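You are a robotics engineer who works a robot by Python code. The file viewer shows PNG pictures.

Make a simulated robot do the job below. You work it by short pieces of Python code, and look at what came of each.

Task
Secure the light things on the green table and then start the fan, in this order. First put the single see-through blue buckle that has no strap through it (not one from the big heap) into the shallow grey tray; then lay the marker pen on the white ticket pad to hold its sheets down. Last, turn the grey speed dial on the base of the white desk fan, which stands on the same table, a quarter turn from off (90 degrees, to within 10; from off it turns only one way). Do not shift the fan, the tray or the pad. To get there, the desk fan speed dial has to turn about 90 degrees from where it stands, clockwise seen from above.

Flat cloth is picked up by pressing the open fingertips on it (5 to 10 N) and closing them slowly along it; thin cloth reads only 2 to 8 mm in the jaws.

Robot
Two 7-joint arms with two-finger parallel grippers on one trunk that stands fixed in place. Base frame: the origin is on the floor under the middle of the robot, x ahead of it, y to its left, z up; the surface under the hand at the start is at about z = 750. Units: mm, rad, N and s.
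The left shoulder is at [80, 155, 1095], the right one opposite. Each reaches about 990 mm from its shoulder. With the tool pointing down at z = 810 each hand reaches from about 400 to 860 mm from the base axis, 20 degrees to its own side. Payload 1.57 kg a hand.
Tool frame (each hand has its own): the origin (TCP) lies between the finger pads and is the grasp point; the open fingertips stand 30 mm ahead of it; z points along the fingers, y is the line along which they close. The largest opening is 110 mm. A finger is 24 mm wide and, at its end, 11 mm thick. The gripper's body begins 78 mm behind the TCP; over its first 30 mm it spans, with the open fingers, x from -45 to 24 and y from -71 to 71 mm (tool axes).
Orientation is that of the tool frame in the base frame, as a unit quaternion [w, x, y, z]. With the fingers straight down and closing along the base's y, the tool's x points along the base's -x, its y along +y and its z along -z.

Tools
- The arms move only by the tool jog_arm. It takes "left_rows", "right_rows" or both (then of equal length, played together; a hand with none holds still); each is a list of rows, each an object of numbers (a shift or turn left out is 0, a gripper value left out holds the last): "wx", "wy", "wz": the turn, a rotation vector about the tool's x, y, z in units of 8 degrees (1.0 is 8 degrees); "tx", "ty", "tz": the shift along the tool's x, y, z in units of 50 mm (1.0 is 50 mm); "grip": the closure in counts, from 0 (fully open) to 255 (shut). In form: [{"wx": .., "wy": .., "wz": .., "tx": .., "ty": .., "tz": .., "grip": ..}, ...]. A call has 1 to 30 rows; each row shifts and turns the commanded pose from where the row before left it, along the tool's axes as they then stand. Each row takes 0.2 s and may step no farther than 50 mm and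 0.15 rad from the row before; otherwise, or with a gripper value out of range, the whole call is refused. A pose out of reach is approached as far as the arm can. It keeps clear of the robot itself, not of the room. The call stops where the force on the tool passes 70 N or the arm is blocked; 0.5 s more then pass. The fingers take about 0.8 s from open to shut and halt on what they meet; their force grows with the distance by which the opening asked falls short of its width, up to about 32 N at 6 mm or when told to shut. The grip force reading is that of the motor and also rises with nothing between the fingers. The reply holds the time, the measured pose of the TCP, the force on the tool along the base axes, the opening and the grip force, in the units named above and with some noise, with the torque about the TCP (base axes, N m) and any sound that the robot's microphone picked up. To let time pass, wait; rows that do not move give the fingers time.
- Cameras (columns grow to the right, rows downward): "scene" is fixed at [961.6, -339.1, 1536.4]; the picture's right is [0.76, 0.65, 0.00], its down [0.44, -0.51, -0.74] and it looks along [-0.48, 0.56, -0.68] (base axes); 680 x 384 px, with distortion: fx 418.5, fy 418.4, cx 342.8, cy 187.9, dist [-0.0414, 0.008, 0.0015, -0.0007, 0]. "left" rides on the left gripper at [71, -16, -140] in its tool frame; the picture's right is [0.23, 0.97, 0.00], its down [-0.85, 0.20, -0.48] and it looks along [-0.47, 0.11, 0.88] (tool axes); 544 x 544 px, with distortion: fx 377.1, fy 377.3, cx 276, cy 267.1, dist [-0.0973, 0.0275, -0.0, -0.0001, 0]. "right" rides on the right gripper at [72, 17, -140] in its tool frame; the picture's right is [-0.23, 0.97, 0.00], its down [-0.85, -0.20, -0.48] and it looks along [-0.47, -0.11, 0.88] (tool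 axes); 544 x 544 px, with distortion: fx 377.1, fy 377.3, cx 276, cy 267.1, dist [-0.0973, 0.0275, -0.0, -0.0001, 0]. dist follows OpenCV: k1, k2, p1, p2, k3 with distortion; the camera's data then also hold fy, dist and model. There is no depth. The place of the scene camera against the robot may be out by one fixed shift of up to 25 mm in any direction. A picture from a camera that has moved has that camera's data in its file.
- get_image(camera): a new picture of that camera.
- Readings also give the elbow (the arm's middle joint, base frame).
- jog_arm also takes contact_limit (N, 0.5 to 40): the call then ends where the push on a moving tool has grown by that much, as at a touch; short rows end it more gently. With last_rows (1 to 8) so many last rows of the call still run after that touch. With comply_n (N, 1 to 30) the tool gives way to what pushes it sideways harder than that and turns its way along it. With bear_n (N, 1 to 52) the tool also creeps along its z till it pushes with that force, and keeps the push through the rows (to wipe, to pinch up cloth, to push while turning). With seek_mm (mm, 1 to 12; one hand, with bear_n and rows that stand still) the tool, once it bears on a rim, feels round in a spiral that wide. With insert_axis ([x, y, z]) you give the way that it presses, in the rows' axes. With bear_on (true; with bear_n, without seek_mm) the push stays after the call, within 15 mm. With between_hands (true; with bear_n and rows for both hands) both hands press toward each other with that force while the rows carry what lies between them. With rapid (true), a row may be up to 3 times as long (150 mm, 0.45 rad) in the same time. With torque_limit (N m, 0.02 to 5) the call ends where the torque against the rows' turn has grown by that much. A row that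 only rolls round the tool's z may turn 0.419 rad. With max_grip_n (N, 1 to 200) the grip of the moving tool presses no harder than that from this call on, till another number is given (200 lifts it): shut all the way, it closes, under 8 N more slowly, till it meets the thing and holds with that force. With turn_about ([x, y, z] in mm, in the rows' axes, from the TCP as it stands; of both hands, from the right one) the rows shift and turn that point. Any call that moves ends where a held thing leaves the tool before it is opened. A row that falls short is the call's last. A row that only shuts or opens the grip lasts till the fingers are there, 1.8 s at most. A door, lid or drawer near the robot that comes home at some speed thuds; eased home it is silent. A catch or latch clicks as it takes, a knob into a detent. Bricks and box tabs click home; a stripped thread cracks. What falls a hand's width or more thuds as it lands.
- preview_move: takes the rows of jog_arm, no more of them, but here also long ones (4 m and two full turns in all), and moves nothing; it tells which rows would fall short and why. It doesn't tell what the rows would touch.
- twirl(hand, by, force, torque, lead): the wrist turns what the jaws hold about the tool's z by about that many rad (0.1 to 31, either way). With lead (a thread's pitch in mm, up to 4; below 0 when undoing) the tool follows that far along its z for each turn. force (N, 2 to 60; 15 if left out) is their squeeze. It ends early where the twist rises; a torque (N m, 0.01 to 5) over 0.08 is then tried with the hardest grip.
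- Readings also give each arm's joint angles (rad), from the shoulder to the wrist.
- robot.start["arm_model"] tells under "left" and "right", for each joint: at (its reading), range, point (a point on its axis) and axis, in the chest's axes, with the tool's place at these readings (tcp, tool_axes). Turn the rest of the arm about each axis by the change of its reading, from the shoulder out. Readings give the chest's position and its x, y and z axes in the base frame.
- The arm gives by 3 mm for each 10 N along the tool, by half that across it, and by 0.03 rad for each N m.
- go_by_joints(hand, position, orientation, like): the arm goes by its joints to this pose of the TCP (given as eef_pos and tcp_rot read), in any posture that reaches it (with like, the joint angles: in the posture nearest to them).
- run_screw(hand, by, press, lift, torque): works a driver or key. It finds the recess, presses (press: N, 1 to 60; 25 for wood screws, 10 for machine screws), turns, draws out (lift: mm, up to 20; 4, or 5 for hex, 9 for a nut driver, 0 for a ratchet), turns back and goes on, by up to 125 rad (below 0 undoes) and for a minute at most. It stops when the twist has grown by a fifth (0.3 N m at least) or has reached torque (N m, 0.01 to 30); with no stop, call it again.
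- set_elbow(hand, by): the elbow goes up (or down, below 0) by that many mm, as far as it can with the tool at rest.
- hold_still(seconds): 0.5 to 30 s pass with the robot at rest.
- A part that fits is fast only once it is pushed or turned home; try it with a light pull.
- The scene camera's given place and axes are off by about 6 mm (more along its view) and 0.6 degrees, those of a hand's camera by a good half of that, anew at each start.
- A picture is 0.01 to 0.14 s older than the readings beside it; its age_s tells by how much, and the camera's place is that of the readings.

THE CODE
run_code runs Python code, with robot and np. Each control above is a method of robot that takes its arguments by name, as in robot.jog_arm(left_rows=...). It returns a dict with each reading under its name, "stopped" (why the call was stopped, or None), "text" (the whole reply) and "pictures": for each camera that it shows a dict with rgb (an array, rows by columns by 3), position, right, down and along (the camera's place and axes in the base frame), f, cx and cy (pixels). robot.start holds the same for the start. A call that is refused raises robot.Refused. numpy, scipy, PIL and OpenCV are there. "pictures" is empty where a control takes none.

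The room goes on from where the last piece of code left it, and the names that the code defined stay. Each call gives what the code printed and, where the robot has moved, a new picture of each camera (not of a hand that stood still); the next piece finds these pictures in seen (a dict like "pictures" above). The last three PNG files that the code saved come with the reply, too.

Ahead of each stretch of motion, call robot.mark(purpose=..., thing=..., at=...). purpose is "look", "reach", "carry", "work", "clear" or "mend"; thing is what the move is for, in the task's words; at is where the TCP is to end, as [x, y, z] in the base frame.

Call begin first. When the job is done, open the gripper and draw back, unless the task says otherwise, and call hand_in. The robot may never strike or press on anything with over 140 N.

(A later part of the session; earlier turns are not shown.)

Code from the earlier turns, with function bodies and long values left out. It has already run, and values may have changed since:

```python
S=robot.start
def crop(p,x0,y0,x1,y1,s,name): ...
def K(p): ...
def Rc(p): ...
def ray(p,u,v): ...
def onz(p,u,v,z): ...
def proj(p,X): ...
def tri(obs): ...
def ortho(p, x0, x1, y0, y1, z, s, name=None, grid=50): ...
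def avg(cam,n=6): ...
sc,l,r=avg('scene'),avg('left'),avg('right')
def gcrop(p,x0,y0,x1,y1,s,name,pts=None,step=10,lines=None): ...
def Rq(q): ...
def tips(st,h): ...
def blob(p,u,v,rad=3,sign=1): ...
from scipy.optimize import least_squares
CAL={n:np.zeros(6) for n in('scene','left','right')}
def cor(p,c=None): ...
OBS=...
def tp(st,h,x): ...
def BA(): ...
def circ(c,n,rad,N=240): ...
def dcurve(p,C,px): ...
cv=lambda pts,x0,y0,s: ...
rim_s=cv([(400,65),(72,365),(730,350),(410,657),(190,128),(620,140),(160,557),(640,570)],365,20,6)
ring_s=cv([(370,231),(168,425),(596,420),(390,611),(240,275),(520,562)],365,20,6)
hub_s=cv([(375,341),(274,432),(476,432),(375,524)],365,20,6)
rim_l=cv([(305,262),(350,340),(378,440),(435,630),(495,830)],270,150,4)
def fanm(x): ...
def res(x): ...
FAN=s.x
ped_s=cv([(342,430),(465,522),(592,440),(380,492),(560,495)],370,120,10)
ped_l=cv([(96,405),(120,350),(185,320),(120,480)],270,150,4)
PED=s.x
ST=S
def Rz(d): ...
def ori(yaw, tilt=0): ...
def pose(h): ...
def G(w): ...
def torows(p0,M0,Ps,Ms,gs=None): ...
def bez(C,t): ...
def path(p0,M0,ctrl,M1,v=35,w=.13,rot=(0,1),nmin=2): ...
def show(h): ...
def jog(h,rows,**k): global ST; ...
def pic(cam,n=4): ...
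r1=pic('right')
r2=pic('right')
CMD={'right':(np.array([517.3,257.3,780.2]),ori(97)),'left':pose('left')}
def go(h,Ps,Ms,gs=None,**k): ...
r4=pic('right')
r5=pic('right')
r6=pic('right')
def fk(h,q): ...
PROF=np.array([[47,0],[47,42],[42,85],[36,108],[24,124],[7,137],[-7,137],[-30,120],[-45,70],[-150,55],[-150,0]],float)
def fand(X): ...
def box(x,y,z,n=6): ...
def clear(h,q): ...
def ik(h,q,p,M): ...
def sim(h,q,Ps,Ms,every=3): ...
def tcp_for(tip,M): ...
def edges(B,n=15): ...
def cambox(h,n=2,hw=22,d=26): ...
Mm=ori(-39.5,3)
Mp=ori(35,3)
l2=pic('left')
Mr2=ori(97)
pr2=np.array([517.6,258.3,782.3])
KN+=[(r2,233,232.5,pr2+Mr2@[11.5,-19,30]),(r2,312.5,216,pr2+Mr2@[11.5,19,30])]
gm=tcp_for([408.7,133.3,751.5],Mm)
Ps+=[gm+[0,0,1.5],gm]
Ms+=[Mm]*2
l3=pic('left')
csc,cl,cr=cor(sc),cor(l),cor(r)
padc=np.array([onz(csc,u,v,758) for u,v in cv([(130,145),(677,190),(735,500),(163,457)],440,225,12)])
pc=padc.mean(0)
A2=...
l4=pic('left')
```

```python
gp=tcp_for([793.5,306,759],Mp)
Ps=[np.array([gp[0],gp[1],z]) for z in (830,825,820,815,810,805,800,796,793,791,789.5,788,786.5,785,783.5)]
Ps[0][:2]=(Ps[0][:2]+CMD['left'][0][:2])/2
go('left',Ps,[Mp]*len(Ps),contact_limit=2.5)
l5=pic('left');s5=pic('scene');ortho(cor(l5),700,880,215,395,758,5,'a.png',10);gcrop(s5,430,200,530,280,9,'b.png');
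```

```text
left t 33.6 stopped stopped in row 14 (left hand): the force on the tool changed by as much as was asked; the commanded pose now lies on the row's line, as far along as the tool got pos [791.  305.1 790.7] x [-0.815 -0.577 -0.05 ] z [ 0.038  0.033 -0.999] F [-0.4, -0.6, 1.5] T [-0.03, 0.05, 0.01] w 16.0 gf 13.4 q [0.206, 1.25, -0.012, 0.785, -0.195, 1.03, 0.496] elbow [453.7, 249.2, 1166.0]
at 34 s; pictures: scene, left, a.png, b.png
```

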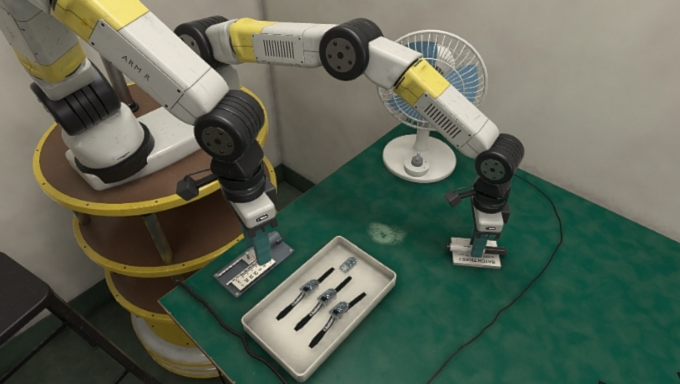

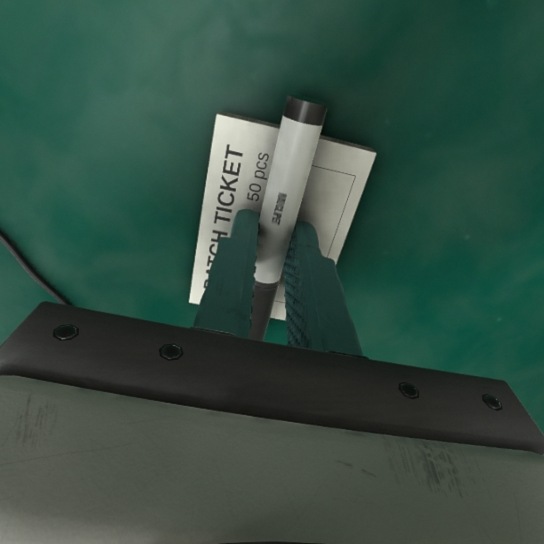

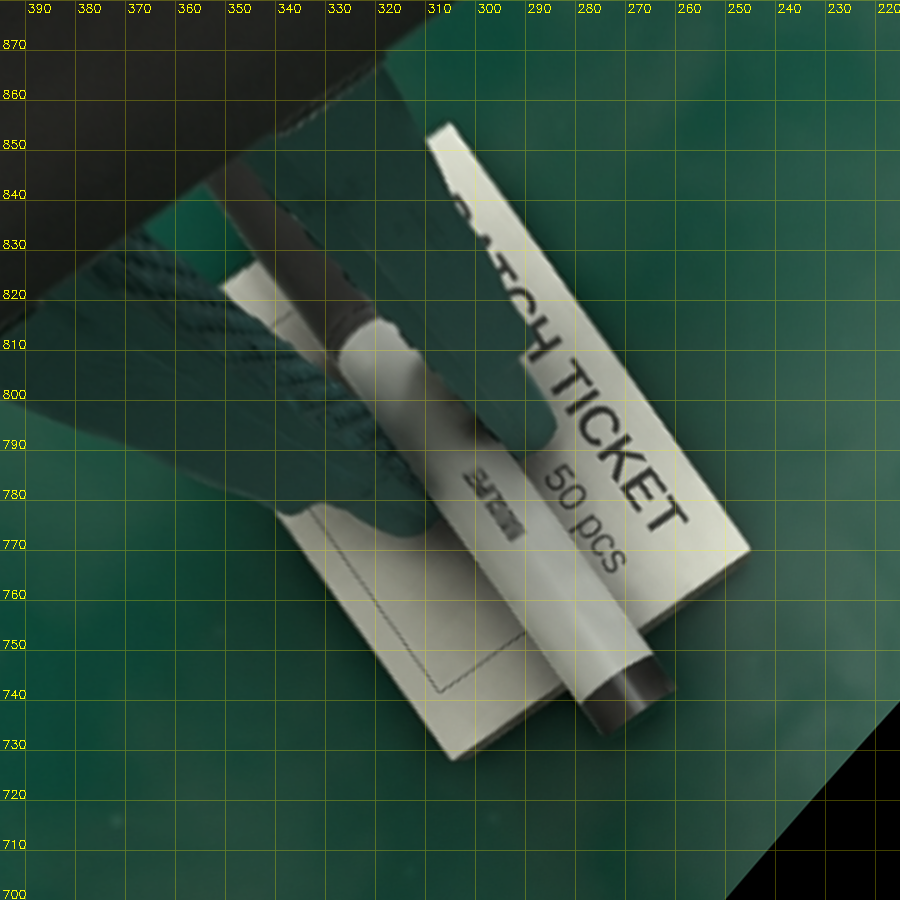

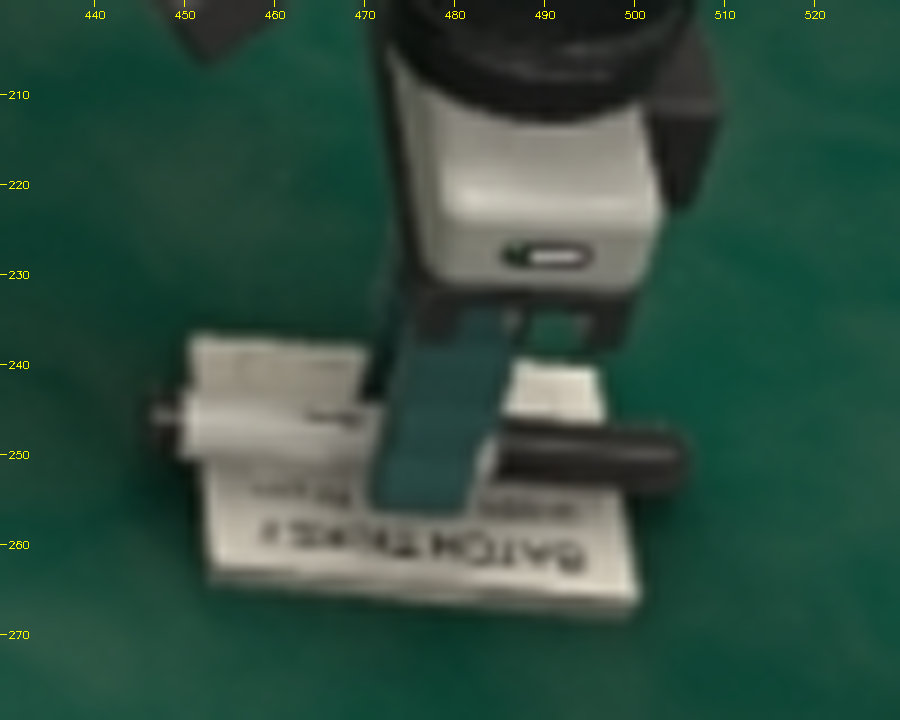

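```python
CMD['left']=(np.array([gp[0],gp[1],789.5]),Mp)
def res(x):
    a,b,c,n=fanm(x);return np.r_[dcurve(csc,a,rim_s),dcurve(csc,b,ring_s),dcurve(csc,c,hub_s),dcurve(cl,a,rim_l)]
s=least_squares(res,FAN,x_scale=[1,1,1,.01,.01,1,1,1,1,1]);FAN=s.x;print(FAN,np.degrees(FAN[3:5]),s.fun.round(1))
FC=FAN[:3];FN=fanm(FAN)[3]
s=least_squares(lambda x:np.r_[dcurve(csc,circ(x[:3],[0,0,1],x[3]),ped_s),dcurve(cl,circ(x[:3],[0,0,1],x[3]),ped_l)],PED);PED=s.x;print('ped',PED,s.fun.round(1))
pts=np.vstack(list(fanm(FAN)[:3])+[circ(PED[:3],[0,0,1],PED[3],50)]+[circ(FC+FN*a,FN,rr,150) for a,rr in PROF[1:6]])
gcrop(cl,270,150,544,400,4,'b.png',pts,20)
DIAL=PED[:3].copy()
def dialpose(az,tilt,up=2,beyond=2):
    M=ori(az+180,tilt)@Rz(180);o=np.array([np.cos(np.radians(az)),np.sin(np.radians(az)),0])
    return DIAL+[0,0,up]-o*beyond-M@[-12,0,30],M
for tilt in(52,56):
  for az0 in(-17,-22):
    print('tilt',tilt,az0)
    gd,Md=dialpose(az0,tilt);pre=gd-Md[:,2]*40+[0,0,15]
    p0=CMD['left'][0]
    A3=path(p0,Mp,[p0+[0,0,70],p0+[-20,0,100],pre-Md[:,2]*40+[0,-20,10],pre],Md,rot=(.15,1))
    q=sim('left',ST['left_joint angles'],*A3,every=5)
    q=sim('left',q,*path(A3[0][-1],Md,[gd],Md),every=9)
    an=np.linspace(0,-90,13);Pt=[DIAL+Rz(a)@(gd-DIAL) for a in an];Mt=[Rz(a)@Md for a in an]
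    q=sim('left',q,Pt,Mt,4)
    print(robot.preview_move(left_rows=torows(p0,Mp,A3[0][::2]+[pre]+Pt,A3[1][::2]+[Md]+Mt))['text'])
```

```text
[ 514.206  479.131 1016.      -1.098   -0.008  133.167   37.09    83.98    41.858   40.011] [-62.897  -0.444] [-0.2 -1.1  0.2  0.   0.   0.1 -1.3  0.8 -0.1  0.1 -0.1  0.4  0.2 -0.5  0.3  0.3 -0.7  0.1  0.5  0.7 -1.2 -1.1  1.3]
ped [527.117 451.612 789.734  36.82 ] [-1.3  0.4 -0.5 -0.  -0.4 -0.7  0.5  0.5  0.7]
tilt 52 -17
0 [792. 305. 803.] e0.000 [ 0.21  1.24 -0.01  0.77 -0.19  1.06  0.49] elb [ 458.  247. 1169.] [('elb', 100), ('fore', 125), ('body', 183)]
5 [706. 349. 878.] e0.000 [ 0.26  1.21  0.02  0.63 -0.26  1.58  0.09] elb [ 450.  268. 1179.] [('elb', 81), ('fore', 103), ('body', 108)]
10 [594. 420. 872.] e0.000 [ 0.31  1.25 -0.06  0.73 -0.48  1.82 -0.41] elb [ 448.  285. 1161.] [('body', 34), ('fing', 34), ('elb', 51)]
12 [571. 438. 859.] e0.001 [ 0.31  1.28 -0.08  0.77 -0.55  1.83 -0.52] elb [ 449.  287. 1151.] [('body', 27), ('fing', 28), ('elb', 45)]
0 [563. 441. 849.] e0.000 [ 0.32  1.27 -0.08  0.82 -0.55  1.79 -0.5 ] elb [ 447.  290. 1154.] [('body', 25), ('fing', 31), ('elb', 41)]
2 [541. 447. 820.] e0.001 [ 0.34  1.26 -0.08  0.94 -0.56  1.69 -0.47] elb [ 444.  298. 1157.] [('body', 24), ('elb', 28), ('cam', 34)]
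0 [541. 447. 820.] e0.001 [ 0.34  1.26 -0.08  0.94 -0.56  1.69 -0.47] elb [ 444.  298. 1157.] [('body', 24), ('elb', 28), ('cam', 34)]
4 [537. 441. 820.] e0.000 [ 0.21  1.08 -0.11  1.4  -0.85  1.32 -0.53] elb [ 438.  256. 1230.] [('cam', 47), ('body', 51), ('fing', 55)]
8 [530. 438. 820.] e0.000 [ 0.08  0.95 -0.19  1.82 -1.28  0.97 -0.43] elb [ 421.  222. 1283.] [('cam', 45), ('body', 53), ('fing', 56)]
12 [523. 438. 820.] e0.000 [ 0.03  0.87 -0.32  2.16 -2.06  0.79 -0.05] elb [ 406.  211. 1311.] [('cam', 15), ('body', 27), ('fing', 41)]
every row is in reach
tilt 52 -22
0 [792. 305. 803.] e0.000 [ 0.21  1.25 -0.01  0.77 -0.19  1.05  0.49] elb [ 458.  247. 1169.] [('elb', 100), ('fore', 125), ('body', 183)]
5 [714. 342. 877.] e0.000 [ 0.25  1.2   0.01  0.67 -0.26  1.52  0.12] elb [ 450.  264. 1186.] [('elb', 88), ('fore', 110), ('body', 118)]
10 [609. 404. 876.] e0.000 [ 0.28  1.21 -0.04  0.78 -0.47  1.75 -0.35] elb [ 447.  276. 1179.] [('body', 48), ('fing', 49), ('elb', 67)]
13 [570. 434. 859.] e0.001 [ 0.29  1.23 -0.08  0.88 -0.59  1.75 -0.53] elb [ 448.  279. 1170.] [('fing', 30), ('body', 34), ('elb', 58)]
0 [562. 437. 849.] e0.001 [ 0.29  1.22 -0.08  0.92 -0.6   1.72 -0.52] elb [ 447.  282. 1172.] [('body', 31), ('fing', 34), ('elb', 53)]
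2 [540. 446. 820.] e0.001 [ 0.32  1.22 -0.09  1.02 -0.6   1.63 -0.49] elb [ 444.  290. 1170.] [('body', 29), ('cam', 37), ('elb', 39)]
0 [540. 446. 820.] e0.001 [ 0.32  1.22 -0.09  1.02 -0.6   1.63 -0.49] elb [ 444.  290. 1170.] [('body', 29), ('cam', 37), ('elb', 39)]
4 [536. 440. 820.] e0.000 [ 0.19  1.06 -0.12  1.47 -0.91  1.26 -0.53] elb [ 436.  250. 1240.] [('cam', 48), ('body', 54), ('fing', 56)]
8 [529. 437. 820.] e0.000 [ 0.06  0.93 -0.21  1.88 -1.38  0.91 -0.39] elb [ 419.  216. 1290.] [('cam', 41), ('body', 50), ('fing', 54)]
12 [522. 438. 820.] e0.000 [ 0.05  0.86 -0.32  2.21 -2.22  0.81  0.01] elb [ 403.  218. 1313.] [('cam', 9), ('body', 22), ('wrist', 37)]
every row is in reach
tilt 56 -17
0 [792. 305. 803.] e0.000 [ 0.21  1.25 -0.01  0.77 -0.19  1.05  0.49] elb [ 458.  247. 1169.] [('elb', 100), ('fore', 125), ('body', 183)]
5 [716. 344. 875.] e0.000 [ 0.26  1.26  0.01  0.55 -0.25  1.61  0.12] elb [ 455.  263. 1162.] [('elb', 81), ('fore', 105), ('body', 118)]
10 [614. 407. 872.] e0.000 [ 0.29  1.34 -0.07  0.52 -0.44  1.93 -0.37] elb [ 456.  276. 1125.] [('fing', 50), ('body', 50), ('elb', 55)]
13 [574. 437. 856.] e0.001 [ 0.3   1.37 -0.12  0.63 -0.56  1.93 -0.57] elb [ 455.  279. 1116.] [('fing', 32), ('body', 38), ('elb', 48)]
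0 [566. 440. 846.] e0.000 [ 0.3   1.35 -0.12  0.69 -0.56  1.89 -0.55] elb [ 454.  282. 1122.] [('body', 35), ('fing', 36), ('elb', 45)]
2 [543. 447. 818.] e0.001 [ 0.32  1.32 -0.12  0.84 -0.56  1.78 -0.5 ] elb [ 450.  290. 1132.] [('body', 32), ('elb', 35), ('cam', 44)]
0 [543. 447. 818.] e0.001 [ 0.32  1.32 -0.12  0.84 -0.56  1.78 -0.5 ] elb [ 450.  290. 1132.] [('body', 32), ('elb', 35), ('cam', 44)]
4 [538. 440. 818.] e0.000 [ 0.17  1.13 -0.15  1.36 -0.85  1.37 -0.53] elb [ 447.  244. 1214.] [('fing', 58), ('body', 59), ('cam', 60)]
8 [531. 436. 818.] e0.000 [ 0.03  0.99 -0.23  1.8  -1.28  1.   -0.4 ] elb [ 431.  204. 1271.] [('cam', 57), ('fing', 59), ('body', 61)]
12 [522. 436. 818.] e0.000 [-0.04  0.93 -0.37  2.17 -2.06  0.83  0.03] elb [ 419.  187. 1297.] [('cam', 26), ('body', 35), ('fing', 46)]
every row is in reach
tilt 56 -22
0 [792. 305. 803.] e0.000 [ 0.21  1.24 -0.01  0.77 -0.19  1.06  0.49] elb [ 458.  247. 1169.] [('elb', 100), ('fore', 125), ('body', 183)]
5 [714. 342. 875.] e0.000 [ 0.25  1.24  0.01  0.58 -0.26  1.59  0.11] elb [ 454.  261. 1168.] [('elb', 86), ('fore', 110), ('body', 120)]
10 [612. 403. 872.] e0.000 [ 0.27  1.29 -0.07  0.66 -0.47  1.85 -0.38] elb [ 455.  270. 1150.] [('fing', 52), ('body', 56), ('elb', 67)]
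13 [573. 433. 856.] e0.001 [ 0.27  1.31 -0.11  0.77 -0.6   1.84 -0.57] elb [ 455.  271. 1141.] [('fing', 35), ('body', 44), ('elb', 61)]
0 [565. 436. 846.] e0.000 [ 0.28  1.3  -0.11  0.82 -0.6   1.8  -0.55] elb [ 454.  274. 1144.] [('fing', 38), ('body', 41), ('elb', 58)]
2 [542. 446. 818.] e0.001 [ 0.3   1.28 -0.12  0.93 -0.61  1.71 -0.51] elb [ 451.  283. 1148.] [('body', 37), ('elb', 46), ('fing', 47)]
0 [542. 446. 818.] e0.001 [ 0.3   1.28 -0.12  0.93 -0.61  1.71 -0.51] elb [ 451.  283. 1148.] [('body', 37), ('elb', 46), ('fing', 47)]
4 [537. 439. 818.] e0.000 [ 0.15  1.1  -0.15  1.44 -0.91  1.31 -0.52] elb [ 444.  238. 1226.] [('fing', 60), ('cam', 61), ('body', 62)]
8 [529. 436. 818.] e0.000 [ 0.02  0.98 -0.25  1.87 -1.38  0.95 -0.35] elb [ 428.  200. 1277.] [('cam', 53), ('fing', 57), ('body', 58)]
12 [521. 437. 818.] e0.000 [-0.02  0.92 -0.37  2.22 -2.22  0.87  0.09] elb [ 416.  196. 1299.] [('cam', 19), ('body', 30), ('fing', 44)]
every row is in reach
at 34 s; pictures: scene, b.png
```

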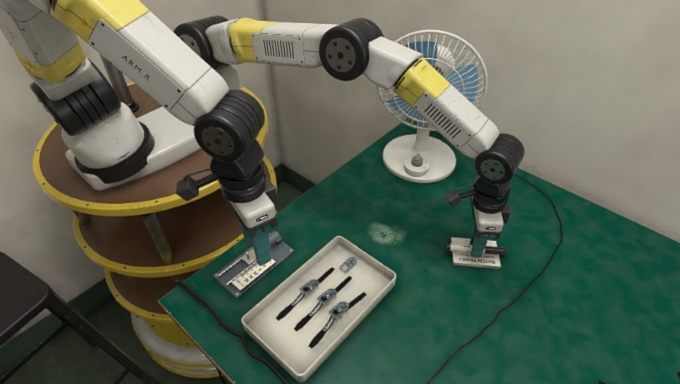

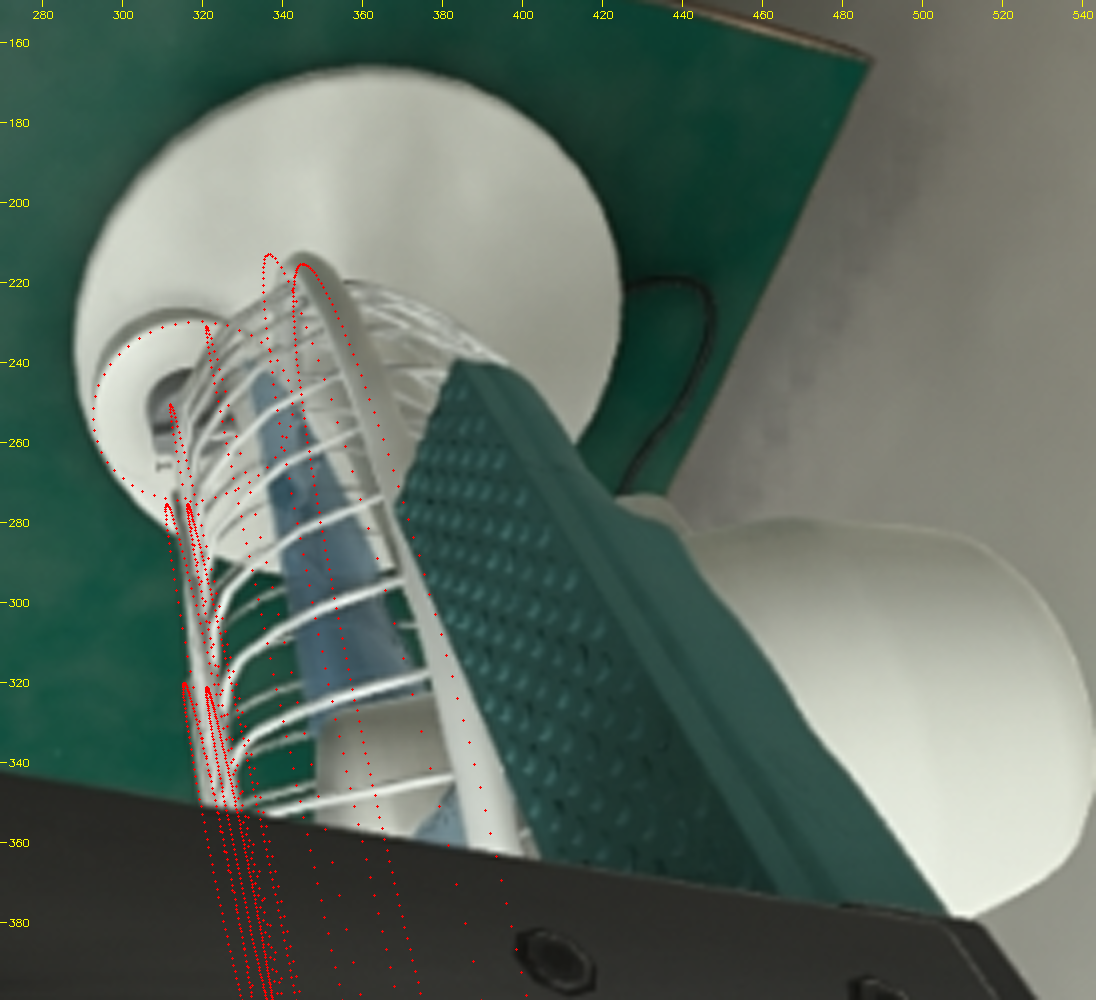

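```python
p0=CMD['left'][0]
robot.mark(purpose='clear',thing='marker pen on the white ticket pad',at=[float(x) for x in p0+[0,0,40]])
Ps=[p0,p0,p0+[0,0,1],p0+[0,0,8],p0+[0,0,22],p0+[0,0,40]]
go('left',Ps,[Mp]*6,[G(34),G(34),None,None,None,None])
l6=pic('left');ortho(cor(l6),700,880,215,395,762,5,'a.png',10);
```

```text
left t 35.7 stopped None pos [791.3 302.9 831.7] x [-0.815 -0.577 -0.05 ] z [ 0.038  0.033 -0.999] F [-0.6, 0.5, 0.2] T [0.01, 0.02, -0.05] w 34.0 gf 0.1 q [0.195, 1.185, -0.014, 0.806, -0.19, 1.077, 0.496] elbow [451.7, 247.2, 1193.6]
at 36 s; pictures: scene, left, a.png
```

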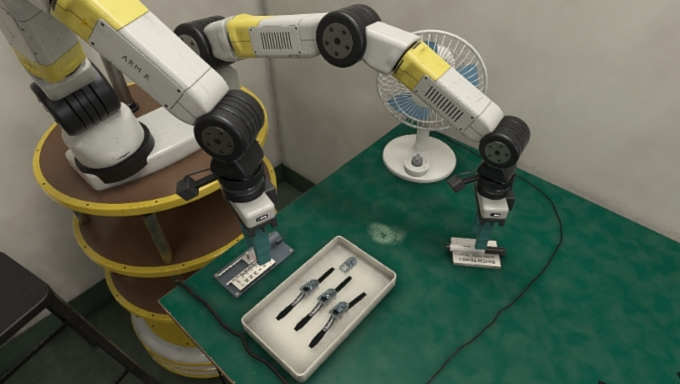

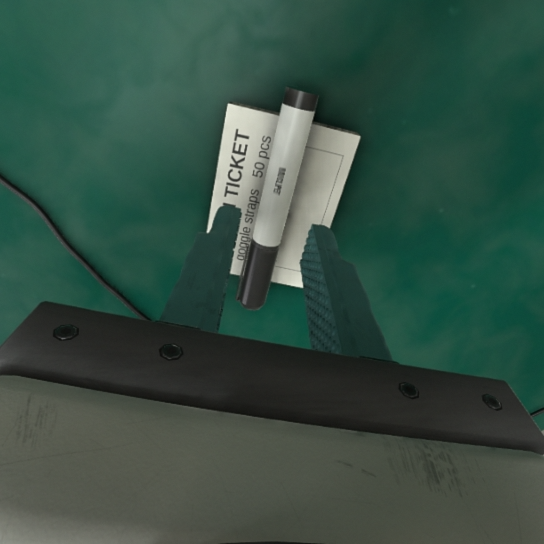

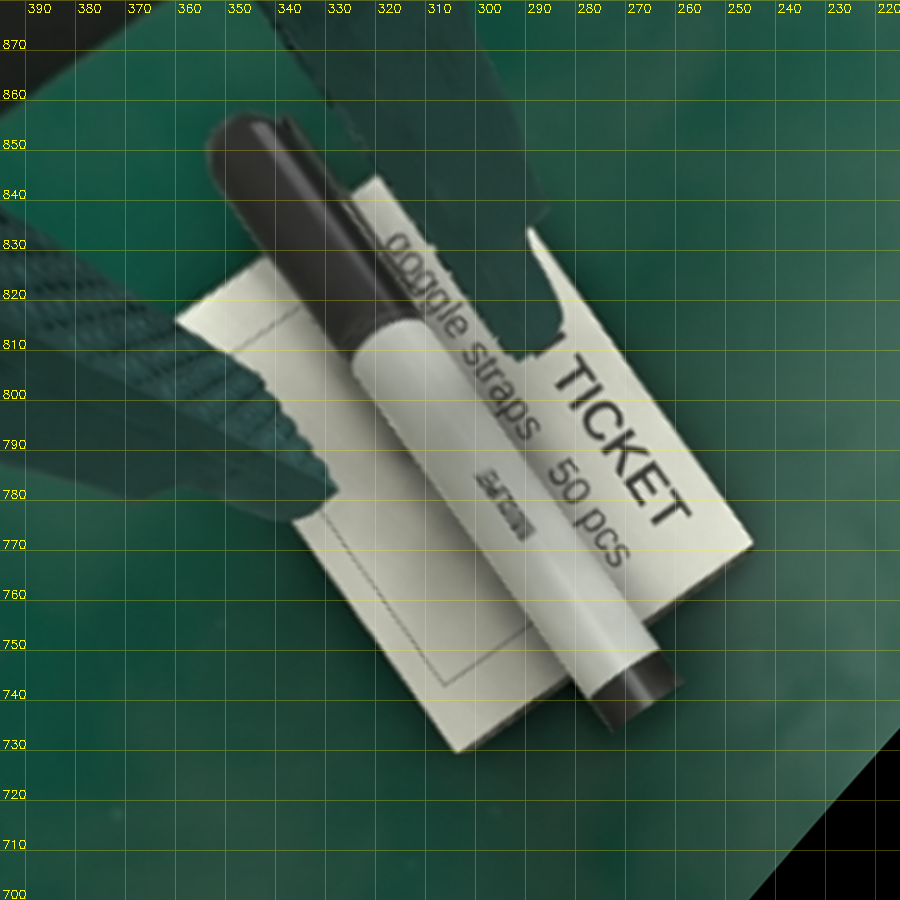

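```python
AZ0,TILT=-21,55
gd,Md=dialpose(AZ0,TILT)
Mpre=dialpose(-21,50)[1]
pre=np.array([592,420,862.])
p0=CMD['left'][0]
A3=path(p0,Mp,[p0+[-30,10,45],[650,385,885],pre],Mpre,v=28,w=.11,rot=(.03,1))
q=sim('left',ST['left_joint angles'],*A3,every=3)
pv=robot.preview_move(left_rows=torows(p0,Mp,*A3))['text'];print(pv)
if pv.startswith('every'):
    robot.mark(purpose='reach',thing='grey speed dial of the desk fan',at=[float(x) for x in gd])
    go('left',*A3,[G(x) for x in np.linspace(37,58,len(A3[0]))])
    l7=pic('left',8);u,v=proj(cor(l7),DIAL)[0].astype(int)
    gcrop(cor(l7),u-80,v-80,u+80,v+80,6,'a.png',np.vstack([circ(DIAL,[0,0,1],PED[3],60),circ(DIAL,[0,0,1],16,30)]))
    ortho(cor(l7),477,577,402,502,790,9,'b.png',10)
```

```text
0 [786. 307. 837.] e0.000 [ 0.2   1.18 -0.01  0.8  -0.19  1.09  0.47] elb [ 452.  248. 1194.] [('elb', 106), ('fore', 128), ('body', 174)]
3 [744. 329. 862.] e0.000 [ 0.24  1.22  0.01  0.65 -0.23  1.42  0.22] elb [ 453.  258. 1177.] [('elb', 91), ('fore', 115), ('body', 142)]
6 [694. 358. 872.] e0.000 [ 0.26  1.28 -0.    0.53 -0.3   1.68 -0.05] elb [ 456.  264. 1153.] [('elb', 77), ('fore', 101), ('body', 104)]
9 [644. 388. 873.] e0.000 [ 0.27  1.29 -0.04  0.57 -0.41  1.81 -0.31] elb [ 456.  268. 1146.] [('elb', 69), ('body', 74), ('fing', 80)]
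12 [598. 416. 864.] e0.000 [ 0.27  1.28 -0.08  0.73 -0.53  1.81 -0.52] elb [ 454.  270. 1153.] [('fing', 48), ('body', 56), ('elb', 67)]
13 [592. 420. 862.] e0.001 [ 0.26  1.28 -0.09  0.76 -0.55  1.81 -0.55] elb [ 454.  270. 1153.] [('fing', 46), ('body', 54), ('elb', 66)]
every row is in reach
left t 38.9 stopped None pos [590.7 417.8 862.7] x [-0.601  0.228  0.766] z [-0.715  0.275 -0.643] F [0.0, -1.0, 0.2] T [-0.05, -0.01, -0.05] w 57.1 gf 0.1 q [0.255, 1.251, -0.099, 0.803, -0.539, 1.787, -0.534] elbow [449.7, 268.2, 1163.4]
at 39 s; pictures: scene, left, a.png, b.png
```

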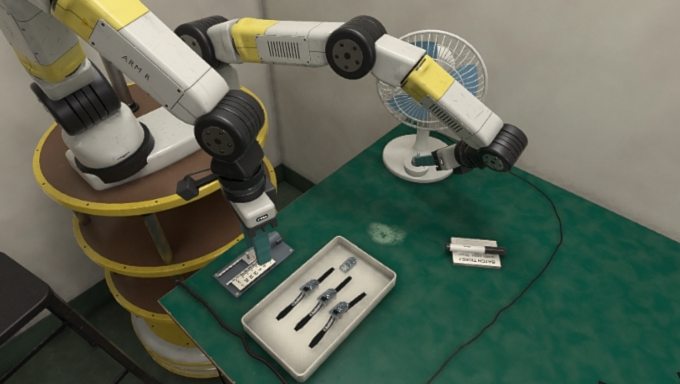

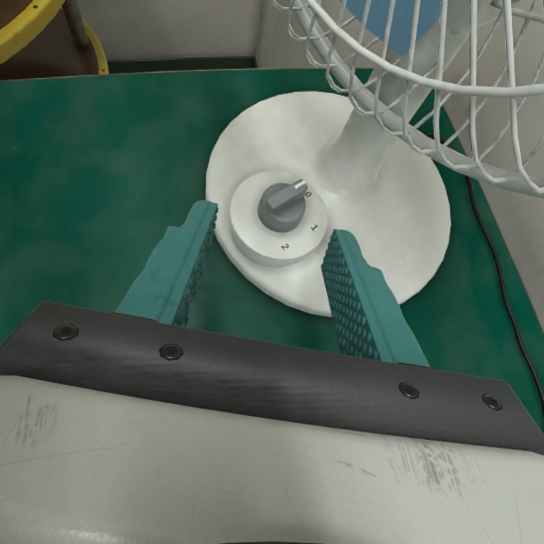

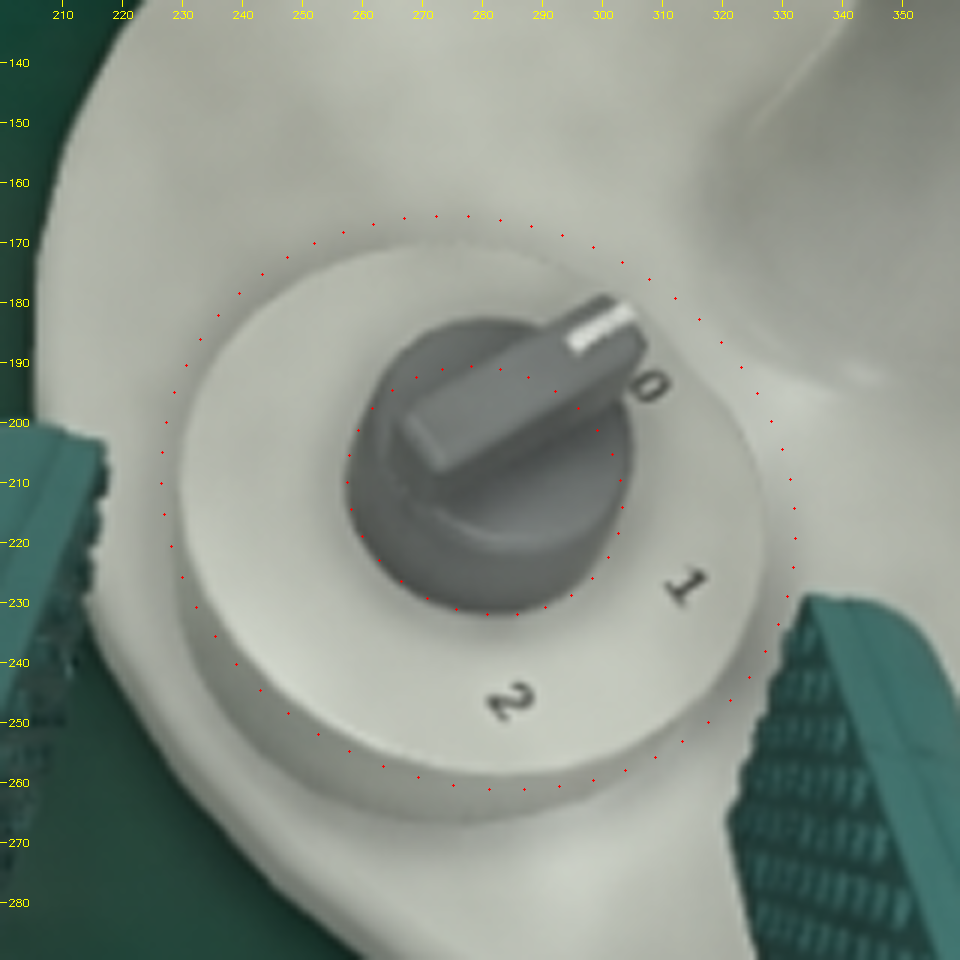

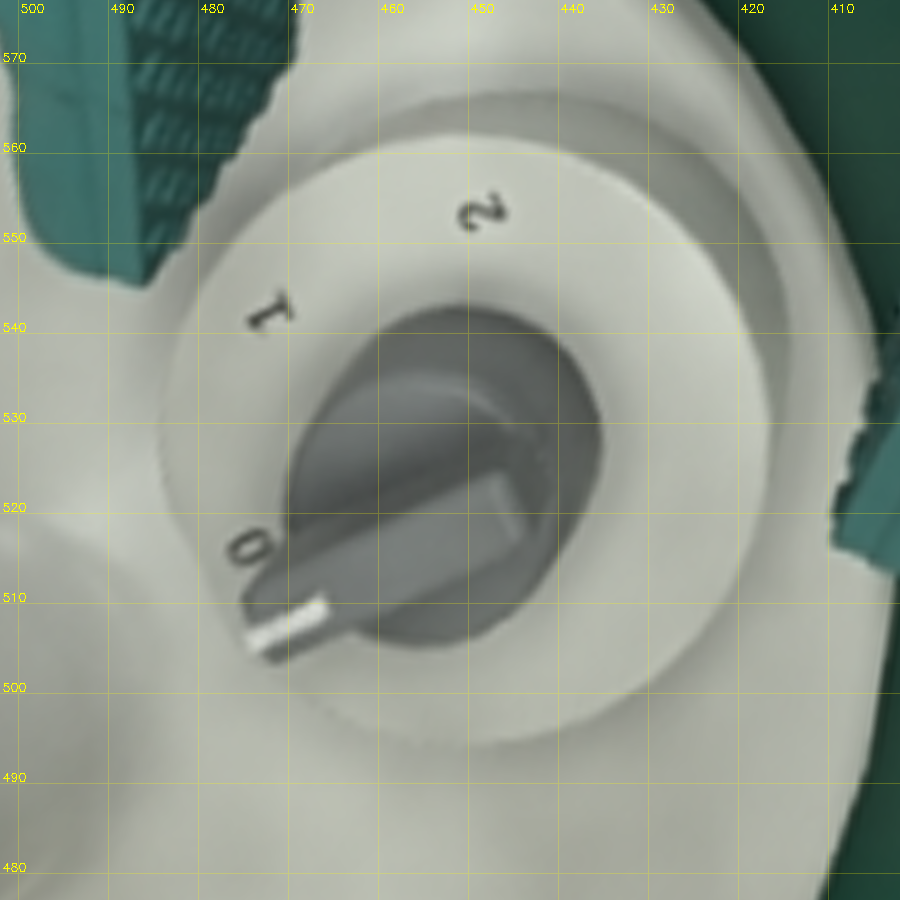

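```python
OBS['n1']=[(l7,314,227.3),(l,310.0,265.5),(sc,425.2,161.2)]
OBS['n2']=[(l7,284.7,246.5),(sc,423.9,167.3)]
OBS['pad1']=[(sc,450.4,236.7),(r,498.7,237.3),(l4,354.5,128),(l5,376.5,152.5),(l6,360.5,135.5)]
OBS['pad4']=[(sc,453.1,262.6),(l4,224.5,96.5),(l5,217,114),(l6,227,103)]
KN+=[(l7,216.8,203.5,tp(ST,'left',[11.5,-29,30])),(l7,334,229,tp(ST,'left',[11.5,29,30])),(l7,320.5,266,tp(ST,'left',[-11.5,28.6,30]))]
PT=BA()
c7=cor(l7)
from scipy.ndimage import map_coordinates, gaussian_filter
def fitcirc(p,c,z,r0,azs,wd=2.5,sign=0):
    g=gaussian_filter(p['rgb'].astype(float).mean(2),.6);Q=[]
    for a in np.radians(azs):
        rr=np.linspace(r0-wd,r0+wd,61);X=np.c_[c[0]+rr*np.cos(a),c[1]+rr*np.sin(a),np.full(61,z)];uv=proj(p,X)
        d=np.gradient(map_coordinates(g,uv[:,::-1].T,order=3));d=np.abs(d) if sign==0 else d*sign;Q.append(X[d.argmax(),:2])
    Q=np.array(Q);s=least_squares(lambda x:np.linalg.norm(Q-x[:2],axis=1)-x[2],[c[0],c[1],r0],loss='cauchy',f_scale=.2)
    return s.x,np.median(np.abs(s.fun))
zp=(PT['n1'][2]+PT['n2'][2])/2
c0=onz(c7,279.6,212.5,zp);print(zp,c0)
print('ped',fitcirc(c7,c0,zp,34,np.arange(-170,70,5),sign=-1))
print('dial foot',fitcirc(c7,c0,zp,15.7,np.arange(-95,50,5),sign=1))
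N=[onz(c7,u,v,zp) for u,v in[(307.8,194),(314,227.3),(284.7,246.5)]];print(N)
a,b=onz(c7,294.8,187,zp+20),onz(c7,304.7,181.2,zp+20);print('pointer',np.degrees(np.arctan2(*(b-a)[1::-1])))
a,b=onz(c7,270.2,203.8,zp+20),onz(c7,304.7,181.2,zp+20);print('bar',np.degrees(np.arctan2(*(b-a)[1::-1])),a,b)
for h in(10,12,14): print(h,fitcirc(c7,onz(c7,283.5,201.5,zp+h),zp+h,14.8,np.r_[np.arange(150,240,5),np.arange(65,90,5)],sign=1))
```

```text
scene [-12.611  20.801   3.027  -2.25   -0.429  -8.823]
left [ 0.358 -2.385 -4.925 -2.871  6.242 -0.203]
right [-1.307 -3.544 -2.81  12.1    0.143 -6.005]
A [469.2  28.6 757.8] [0.1, 0.0, 0.4, 1.3, 0.7]
B [397.   27.8 757.5] [0.6, 0.4, 0.6, 0.5]
C [ 470.  -127.9  756.9] [0.2, 0.1, 0.1]
D [ 396.8 -127.9  755.8] [0.3, 0.1, 0.2]
tc [ 352.7 -247.4  749.5] [0.3, 0.1]
s1 [575.5  58.8 754.1] [0.3, 0.3, 0.7, 0.9, 0.5]
s2 [620.1  66.8 753.7] [0.6, 0.5, 0.7, 0.4]
s3 [670.3  55.2 753.8] [0.5, 0.7, 0.4]
s1m [ 575.1 -110.8  754.4] [0.3, 0.2]
s3m [ 666.4 -108.6  754.9] [0.6, 0.4]
buckle [517.5 258.5 754.1] [0.1, 0.3, 1.0, 0.4]
pad1 [728.6 305.8 757.7] [0.8, 1.5, 1.2, 1.9, 1.2]
pad2 [815.7 369.  755.3] [1.0, 0.6]
tc2 [348.  664.9 749.2] [0.7, 3.8]
logo [391.9 146.3 765.7] [0.0, 0.4, 0.3]
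n1 [544.2 470.1 793. ] [0.8, 16.4, 0.5]
n2 [554.6 447.9 791.3] [0.1, 0.6]
pad4 [772.  245.4 755. ] [0.7, 1.6, 1.9, 2.9]
[array([-0.1, -1.2]), array([-0.8, -0.7]), array([-0.5,  0.8]), array([-1. ,  1.2]), array([ 2.6, -2.6]), array([ 0.8, -1.6]), array([0.3, 0.9]), array([-0.8, -0.8]), array([-1.3, -0.8]), array([1.9, 0.9]), array([-0.1,  0.9]), array([0.9, 0.4]), array([-1. ,  0.4]), array([-1.4,  2.6])]
792.1164126879032 [529.913 449.787 792.116]
ped (array([529.792, 449.61 ,  33.492]), np.float64(0.05929513272625897))
dial foot (array([529.112, 449.916,  15.466]), np.float64(0.03977434493512355))
[array([517.874, 473.195, 792.116]), array([543.762, 471.042, 792.116]), array([554.834, 447.646, 792.116])]
pointer 115.3996353640514
bar 117.93751500215154 [533.364 438.909 812.116] [519.483 465.085 812.116]
10 (array([527.395, 451.038,  14.654]), np.float64(0.018433890780809037))
12 (array([528.49 , 450.337,  14.509]), np.float64(0.02911698151529052))
14 (array([529.545, 449.669,  14.358]), np.float64(0.05000109611142989))
at 39 s; pictures: none, as the robot has not moved
```

```python
OBS['n1']=[(l7,314,227.3),(sc,425.2,161.2)]
OBS['n2']=[(l7,284.7,246.5),(sc,423.9,167.3),(l,310.0,265.5)]
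import io,contextlib
with contextlib.redirect_stdout(io.StringIO()) as f: PT=BA()
print('\n'.join(x for x in f.getvalue().split('\n') if x[:2] in('n1','n2','le','sc','pa')))
c7=cor(l7)
zp=(PT['n1'][2]+PT['n2'][2])/2
c0=onz(c7,279.6,212.5,zp);print(zp,c0)
print('ped',fitcirc(c7,c0,zp,34,np.arange(-170,70,5),sign=-1))
for h in(0,1,2):print('dial foot',h,fitcirc(c7,c0,zp+h,15.7,np.arange(-95,50,5),sign=1))
for h in(12,14,15): print(h,fitcirc(c7,onz(c7,283.5,201.5,zp+h),zp+h,14.8,np.r_[np.arange(150,240,5),np.arange(65,90,5)],sign=1))
for z in(788,790,792,794):
    print(z,fitcirc(c7,onz(c7,279.6,212.5,z),z,34,np.arange(-170,70,5),sign=-1)[0],fitcirc(cor(l),onz(cor(l),316,251.5,z),z,34,np.arange(170,330,5),sign=-1)[0],fitcirc(cor(sc),onz(cor(sc),416.3,163.5,z),z,34,np.arange(-150,30,5),wd=4,sign=-1)[0])
```

```text
scene [-12.304  19.617   3.488  -3.696  -0.826  -8.682]
left [ 0.474 -2.425 -4.763 -2.863  5.75  -0.151]
pad1 [728.6 305.8 757.5] [0.7, 1.5, 1.2, 1.8, 1.3]
pad2 [815.7 368.9 755.2] [0.9, 0.5]
n1 [543.7 471.2 791.8] [0.1, 0.5]
n2 [552.5 449.2 786.2] [0.3, 1.1, 1.4]
pad4 [772.  245.5 754.7] [0.7, 1.6, 1.9, 2.9]
788.9915305907424 [528.315 450.766 788.992]
ped (array([528.188, 450.595,  33.946]), np.float64(0.062290893955655235))
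dial foot 0 (array([527.562, 450.884,  15.631]), np.float64(0.04831158150772552))
dial foot 1 (array([528.077, 450.552,  15.55 ]), np.float64(0.039549517506351606))
dial foot 2 (array([528.586, 450.235,  15.474]), np.float64(0.035636216105459084))
12 (array([526.747, 451.397,  14.694]), np.float64(0.018910982520905506))
14 (array([527.855, 450.727,  14.581]), np.float64(0.028732799249983287))
15 (array([528.406, 450.376,  14.509]), np.float64(0.029116981352311555))
788 [527.703 450.896  34.086] [524.72  449.166  33.788] [530.516 449.529  33.32 ]
790 [528.703 450.28   33.795] [523.906 448.767  33.733] [531.712 447.262  33.175]
792 [529.707 449.647  33.493] [522.978 448.308  33.582] [532.893 445.115  33.098]
794 [530.723 449.018  33.181] [524.532 449.522  36.249] [534.025 442.897  33.031]
at 39 s; pictures: none, as the robot has not moved
```

```python
DIAL=np.array([527.9,450.8,788.5])
gd,Md=dialpose(-21,55,up=5,beyond=2)
A4=path(*CMD['left'],[gd+[18,-7,22],gd],Md,v=12,w=.05,rot=(0,.7))
q=sim('left',ST['left_joint angles'],*A4,every=3)
robot.mark(purpose='reach',thing='grey speed dial of the desk fan',at=[float(x) for x in gd])
go('left',*A4,[G(x) for x in np.linspace(56,46,len(A4[0]))],contact_limit=4)
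l8=pic('left',8);c8=cor(l8);u,v=proj(c8,DIAL)[0].astype(int)
gcrop(c8,u-100,v-100,u+100,v+100,5,'a.png',np.vstack([circ(DIAL,[0,0,1],34,60),circ(DIAL+[0,0,1],[0,0,1],15.6,30),circ(DIAL+[0,0,14.5],[0,0,1],14.6,30),tips(ST,'left')]))
print(gd)
for z in(786,788,790,792):
    print(z,fitcirc(c7,onz(c7,279.6,212.5,z),z,34,np.arange(-170,70,5),sign=-1)[0],fitcirc(c8,DIAL,z,34,np.r_[np.arange(-50,5,3),np.arange(160,210,3)],sign=-1,wd=3.5)[0],fitcirc(c8,DIAL,z+1,15.6,np.arange(-95,50,5),sign=1)[0])
```

```text
0 [589. 422. 860.] e0.001 [ 0.26  1.27 -0.1   0.77 -0.55  1.8  -0.55] elb [ 454.  270. 1154.] [('fing', 45), ('body', 52), ('elb', 66)]
3 [566. 434. 844.] e0.000 [ 0.28  1.28 -0.12  0.84 -0.56  1.77 -0.54] elb [ 453.  276. 1152.] [('body', 39), ('fing', 41), ('elb', 57)]
6 [545. 444. 824.] e0.000 [ 0.29  1.28 -0.13  0.92 -0.58  1.71 -0.51] elb [ 450.  282. 1152.] [('body', 34), ('fing', 44), ('elb', 47)]
7 [543. 445. 821.] e0.000 [ 0.3   1.28 -0.13  0.93 -0.58  1.7  -0.51] elb [ 450.  283. 1152.] [('body', 34), ('fing', 44), ('elb', 45)]
left t 42.2 stopped None pos [540.9 445.4 822.6] x [-0.534  0.201  0.821] z [-0.768  0.291 -0.57 ] F [0.2, 0.3, 0.3] T [-0.03, -0.01, 0.04] w 44.9 gf 0.0 q [0.293, 1.264, -0.136, 0.96, -0.572, 1.689, -0.499] elbow [446.3, 283.5, 1157.8]
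[542.549 445.177 820.537]
786 [526.673 451.534  34.405] [525.596 448.755  34.541] [525.449 448.88   16.131]
788 [527.703 450.896  34.086] [526.458 448.244  34.164] [526.649 448.139  15.595]
790 [528.703 450.28   33.795] [527.371 447.73   33.765] [528.057 447.534  14.913]
792 [529.707 449.647  33.493] [528.186 447.109  33.387] [529.12  447.164  14.477]
at 42 s; pictures: scene, left, a.png
```

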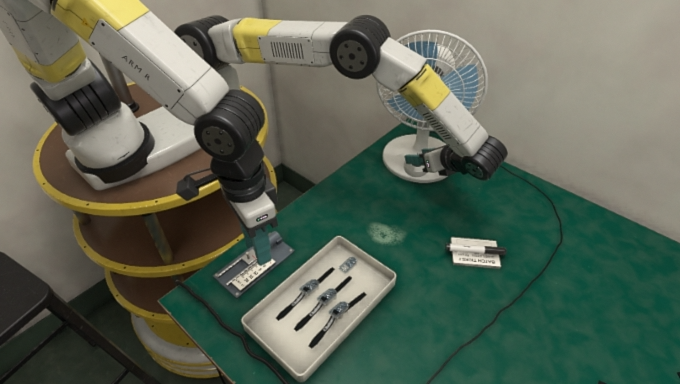

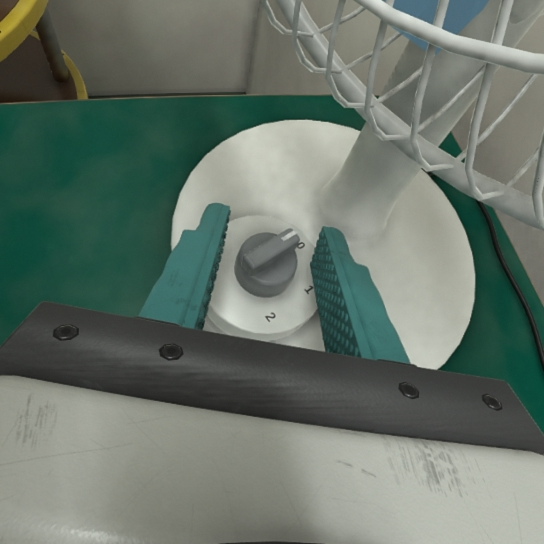

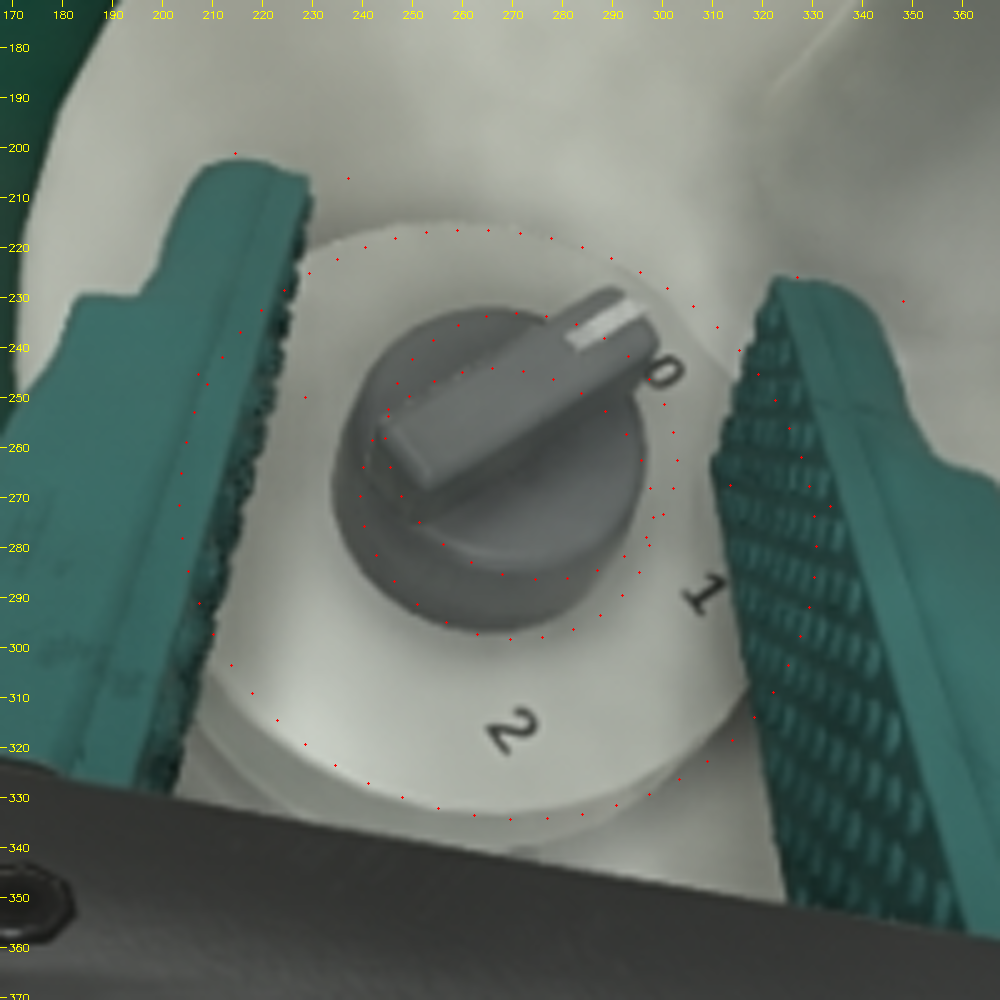

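```python
p,M=pose('left')
print(M.T@(l8['position']-p),(M.T@Rc(l8)).T)
print(Rq(S['left_tcp_rot']).T@(l['position']-S['left_eef_pos']),(Rq(S['left_tcp_rot']).T@Rc(l)).T)
for i in range(3):
    g=robot.get_image(camera='left');print(g.keys() if i==0 else '',g['pictures']['left']['position'],g.get('left_eef_pos'),g.get('time'))
print(ST['pictures'].keys(), seen['left']['position'], p)
print(g['text'])
```

```text
[  71.132  -18.614 -138.87 ] [[ 0.227  0.974  0.001]
 [-0.855  0.2   -0.479]
 [-0.467  0.108  0.878]]
[  71.079  -14.7   -139.258] [[ 0.224  0.974  0.   ]
 [-0.856  0.197 -0.479]
 [-0.467  0.107  0.878]]
dict_keys(['stopped', 'text', 'taken', 'pictures']) [603.  401.8 960.2] None None
 [603.  401.8 960.2] None None
 [603.  401.8 960.2] None None
dict_keys([]) [603.  401.8 960.2] [540.9 445.4 822.6]
taken
at 42 s; pictures: none, as the robot has not moved
```

```python
def toolcam(p):
    q=dict(p);q['position']=np.array([71.,-16.4,-140]);q['right']=np.array([.225,.974,0]);q['down']=np.array([-.856,.198,-.479]);q['along']=np.array([-.467,.108,.878]);return q
FT=[((228.5,206),(1,-22.6)),((322.5,225.5),(1,22.6)),((309.5,263),(-1,22.6)),((162,191.5),(1,-55)),((383,239.5),(1,55)),((368,275),(-1,55)),((216.8,203.5),(1,-28.6)),((334,229),(1,28.6)),((320.5,266),(-1,28.6)),((229.3,205.7),(1,-22.5)),((322.3,226),(1,22.5)),((309.5,263.5),(-1,22.5))]
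tc=toolcam(l8)
def res(x):
    c=cor(tc,x[:6]*[1,1,1,.001,.001,.001])
    return np.r_[np.concatenate([proj(c,[a*x[6],b+np.sign(b)*(x[7] if a>0 else 0),30])[0]-uv for uv,(a,b) in FT])/.7,(x[:3]-CAL['left'][:3])/2,(x[3:6]-CAL['left'][3:]*1000)/4,(x[6]-11.5)/1,(x[7]-.5)/1]
s=least_squares(res,np.r_[np.zeros(6),11.5,.5]);print(s.x,s.fun.round(1));CT=s.x[:6]*[1,1,1,.001,.001,.001]
def handcam(pic_,p,M):
    c=cor(toolcam(pic_),CT);c['position']=M@c['position']+p
    for k in('right','down','along'):c[k]=M@c[k]
    return c
pc_,Mc_=CMD['left'][0],pose('left')[1]
h8=handcam(l8,pc_,Mc_);h7=handcam(l7,pre,Mpre)
for z in(784,786,788,790):
    print(z,fitcirc(h7,onz(h7,279.6,212.5,z),z,34,np.arange(-170,70,5),sign=-1)[0],fitcirc(h8,onz(h8,265,270,z),z,34,np.r_[np.arange(-50,5,3),np.arange(160,210,3)],sign=-1,wd=3)[0],fitcirc(h8,onz(h8,265,270,z),z+1,15.6,np.arange(-95,50,5),sign=1)[0])
print('corner',pc_+Mc_@[-11.5,0,30])
gcrop(h8,170,170,370,370,5,'a.png',(tips(ST,'left')-pose('left')[0])+pc_);
```

```text
[ 1.091 -2.356 -4.095 -2.886  6.003  1.503 10.787  0.754] [ 0.8 -0.2 -0.1  0.8 -0.3  0.4  0.   0.3  0.7  0.2 -0.2  0.4 -0.1 -0.4  0.  -0.6 -0.2 -0.7 -0.1  0.2 -0.1 -0.  -0.5 -0.4  0.3  0.   0.3 -0.   0.1
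  0.4 -0.7  0.3]
784 [528.528 453.4    34.418] [528.912 451.014  34.572] [529.165 450.705  15.615]
786 [529.534 452.762  34.108] [529.768 450.494  34.196] [529.995 450.195  15.464]
788 [530.542 452.155  33.81 ] [530.63  449.991  33.812] [530.852 449.658  15.298]
790 [531.549 451.527  33.504] [531.469 449.421  33.424] [531.763 449.116  15.08 ]
corner [525.648 451.61  793.982]
at 42 s; pictures: a.png
```

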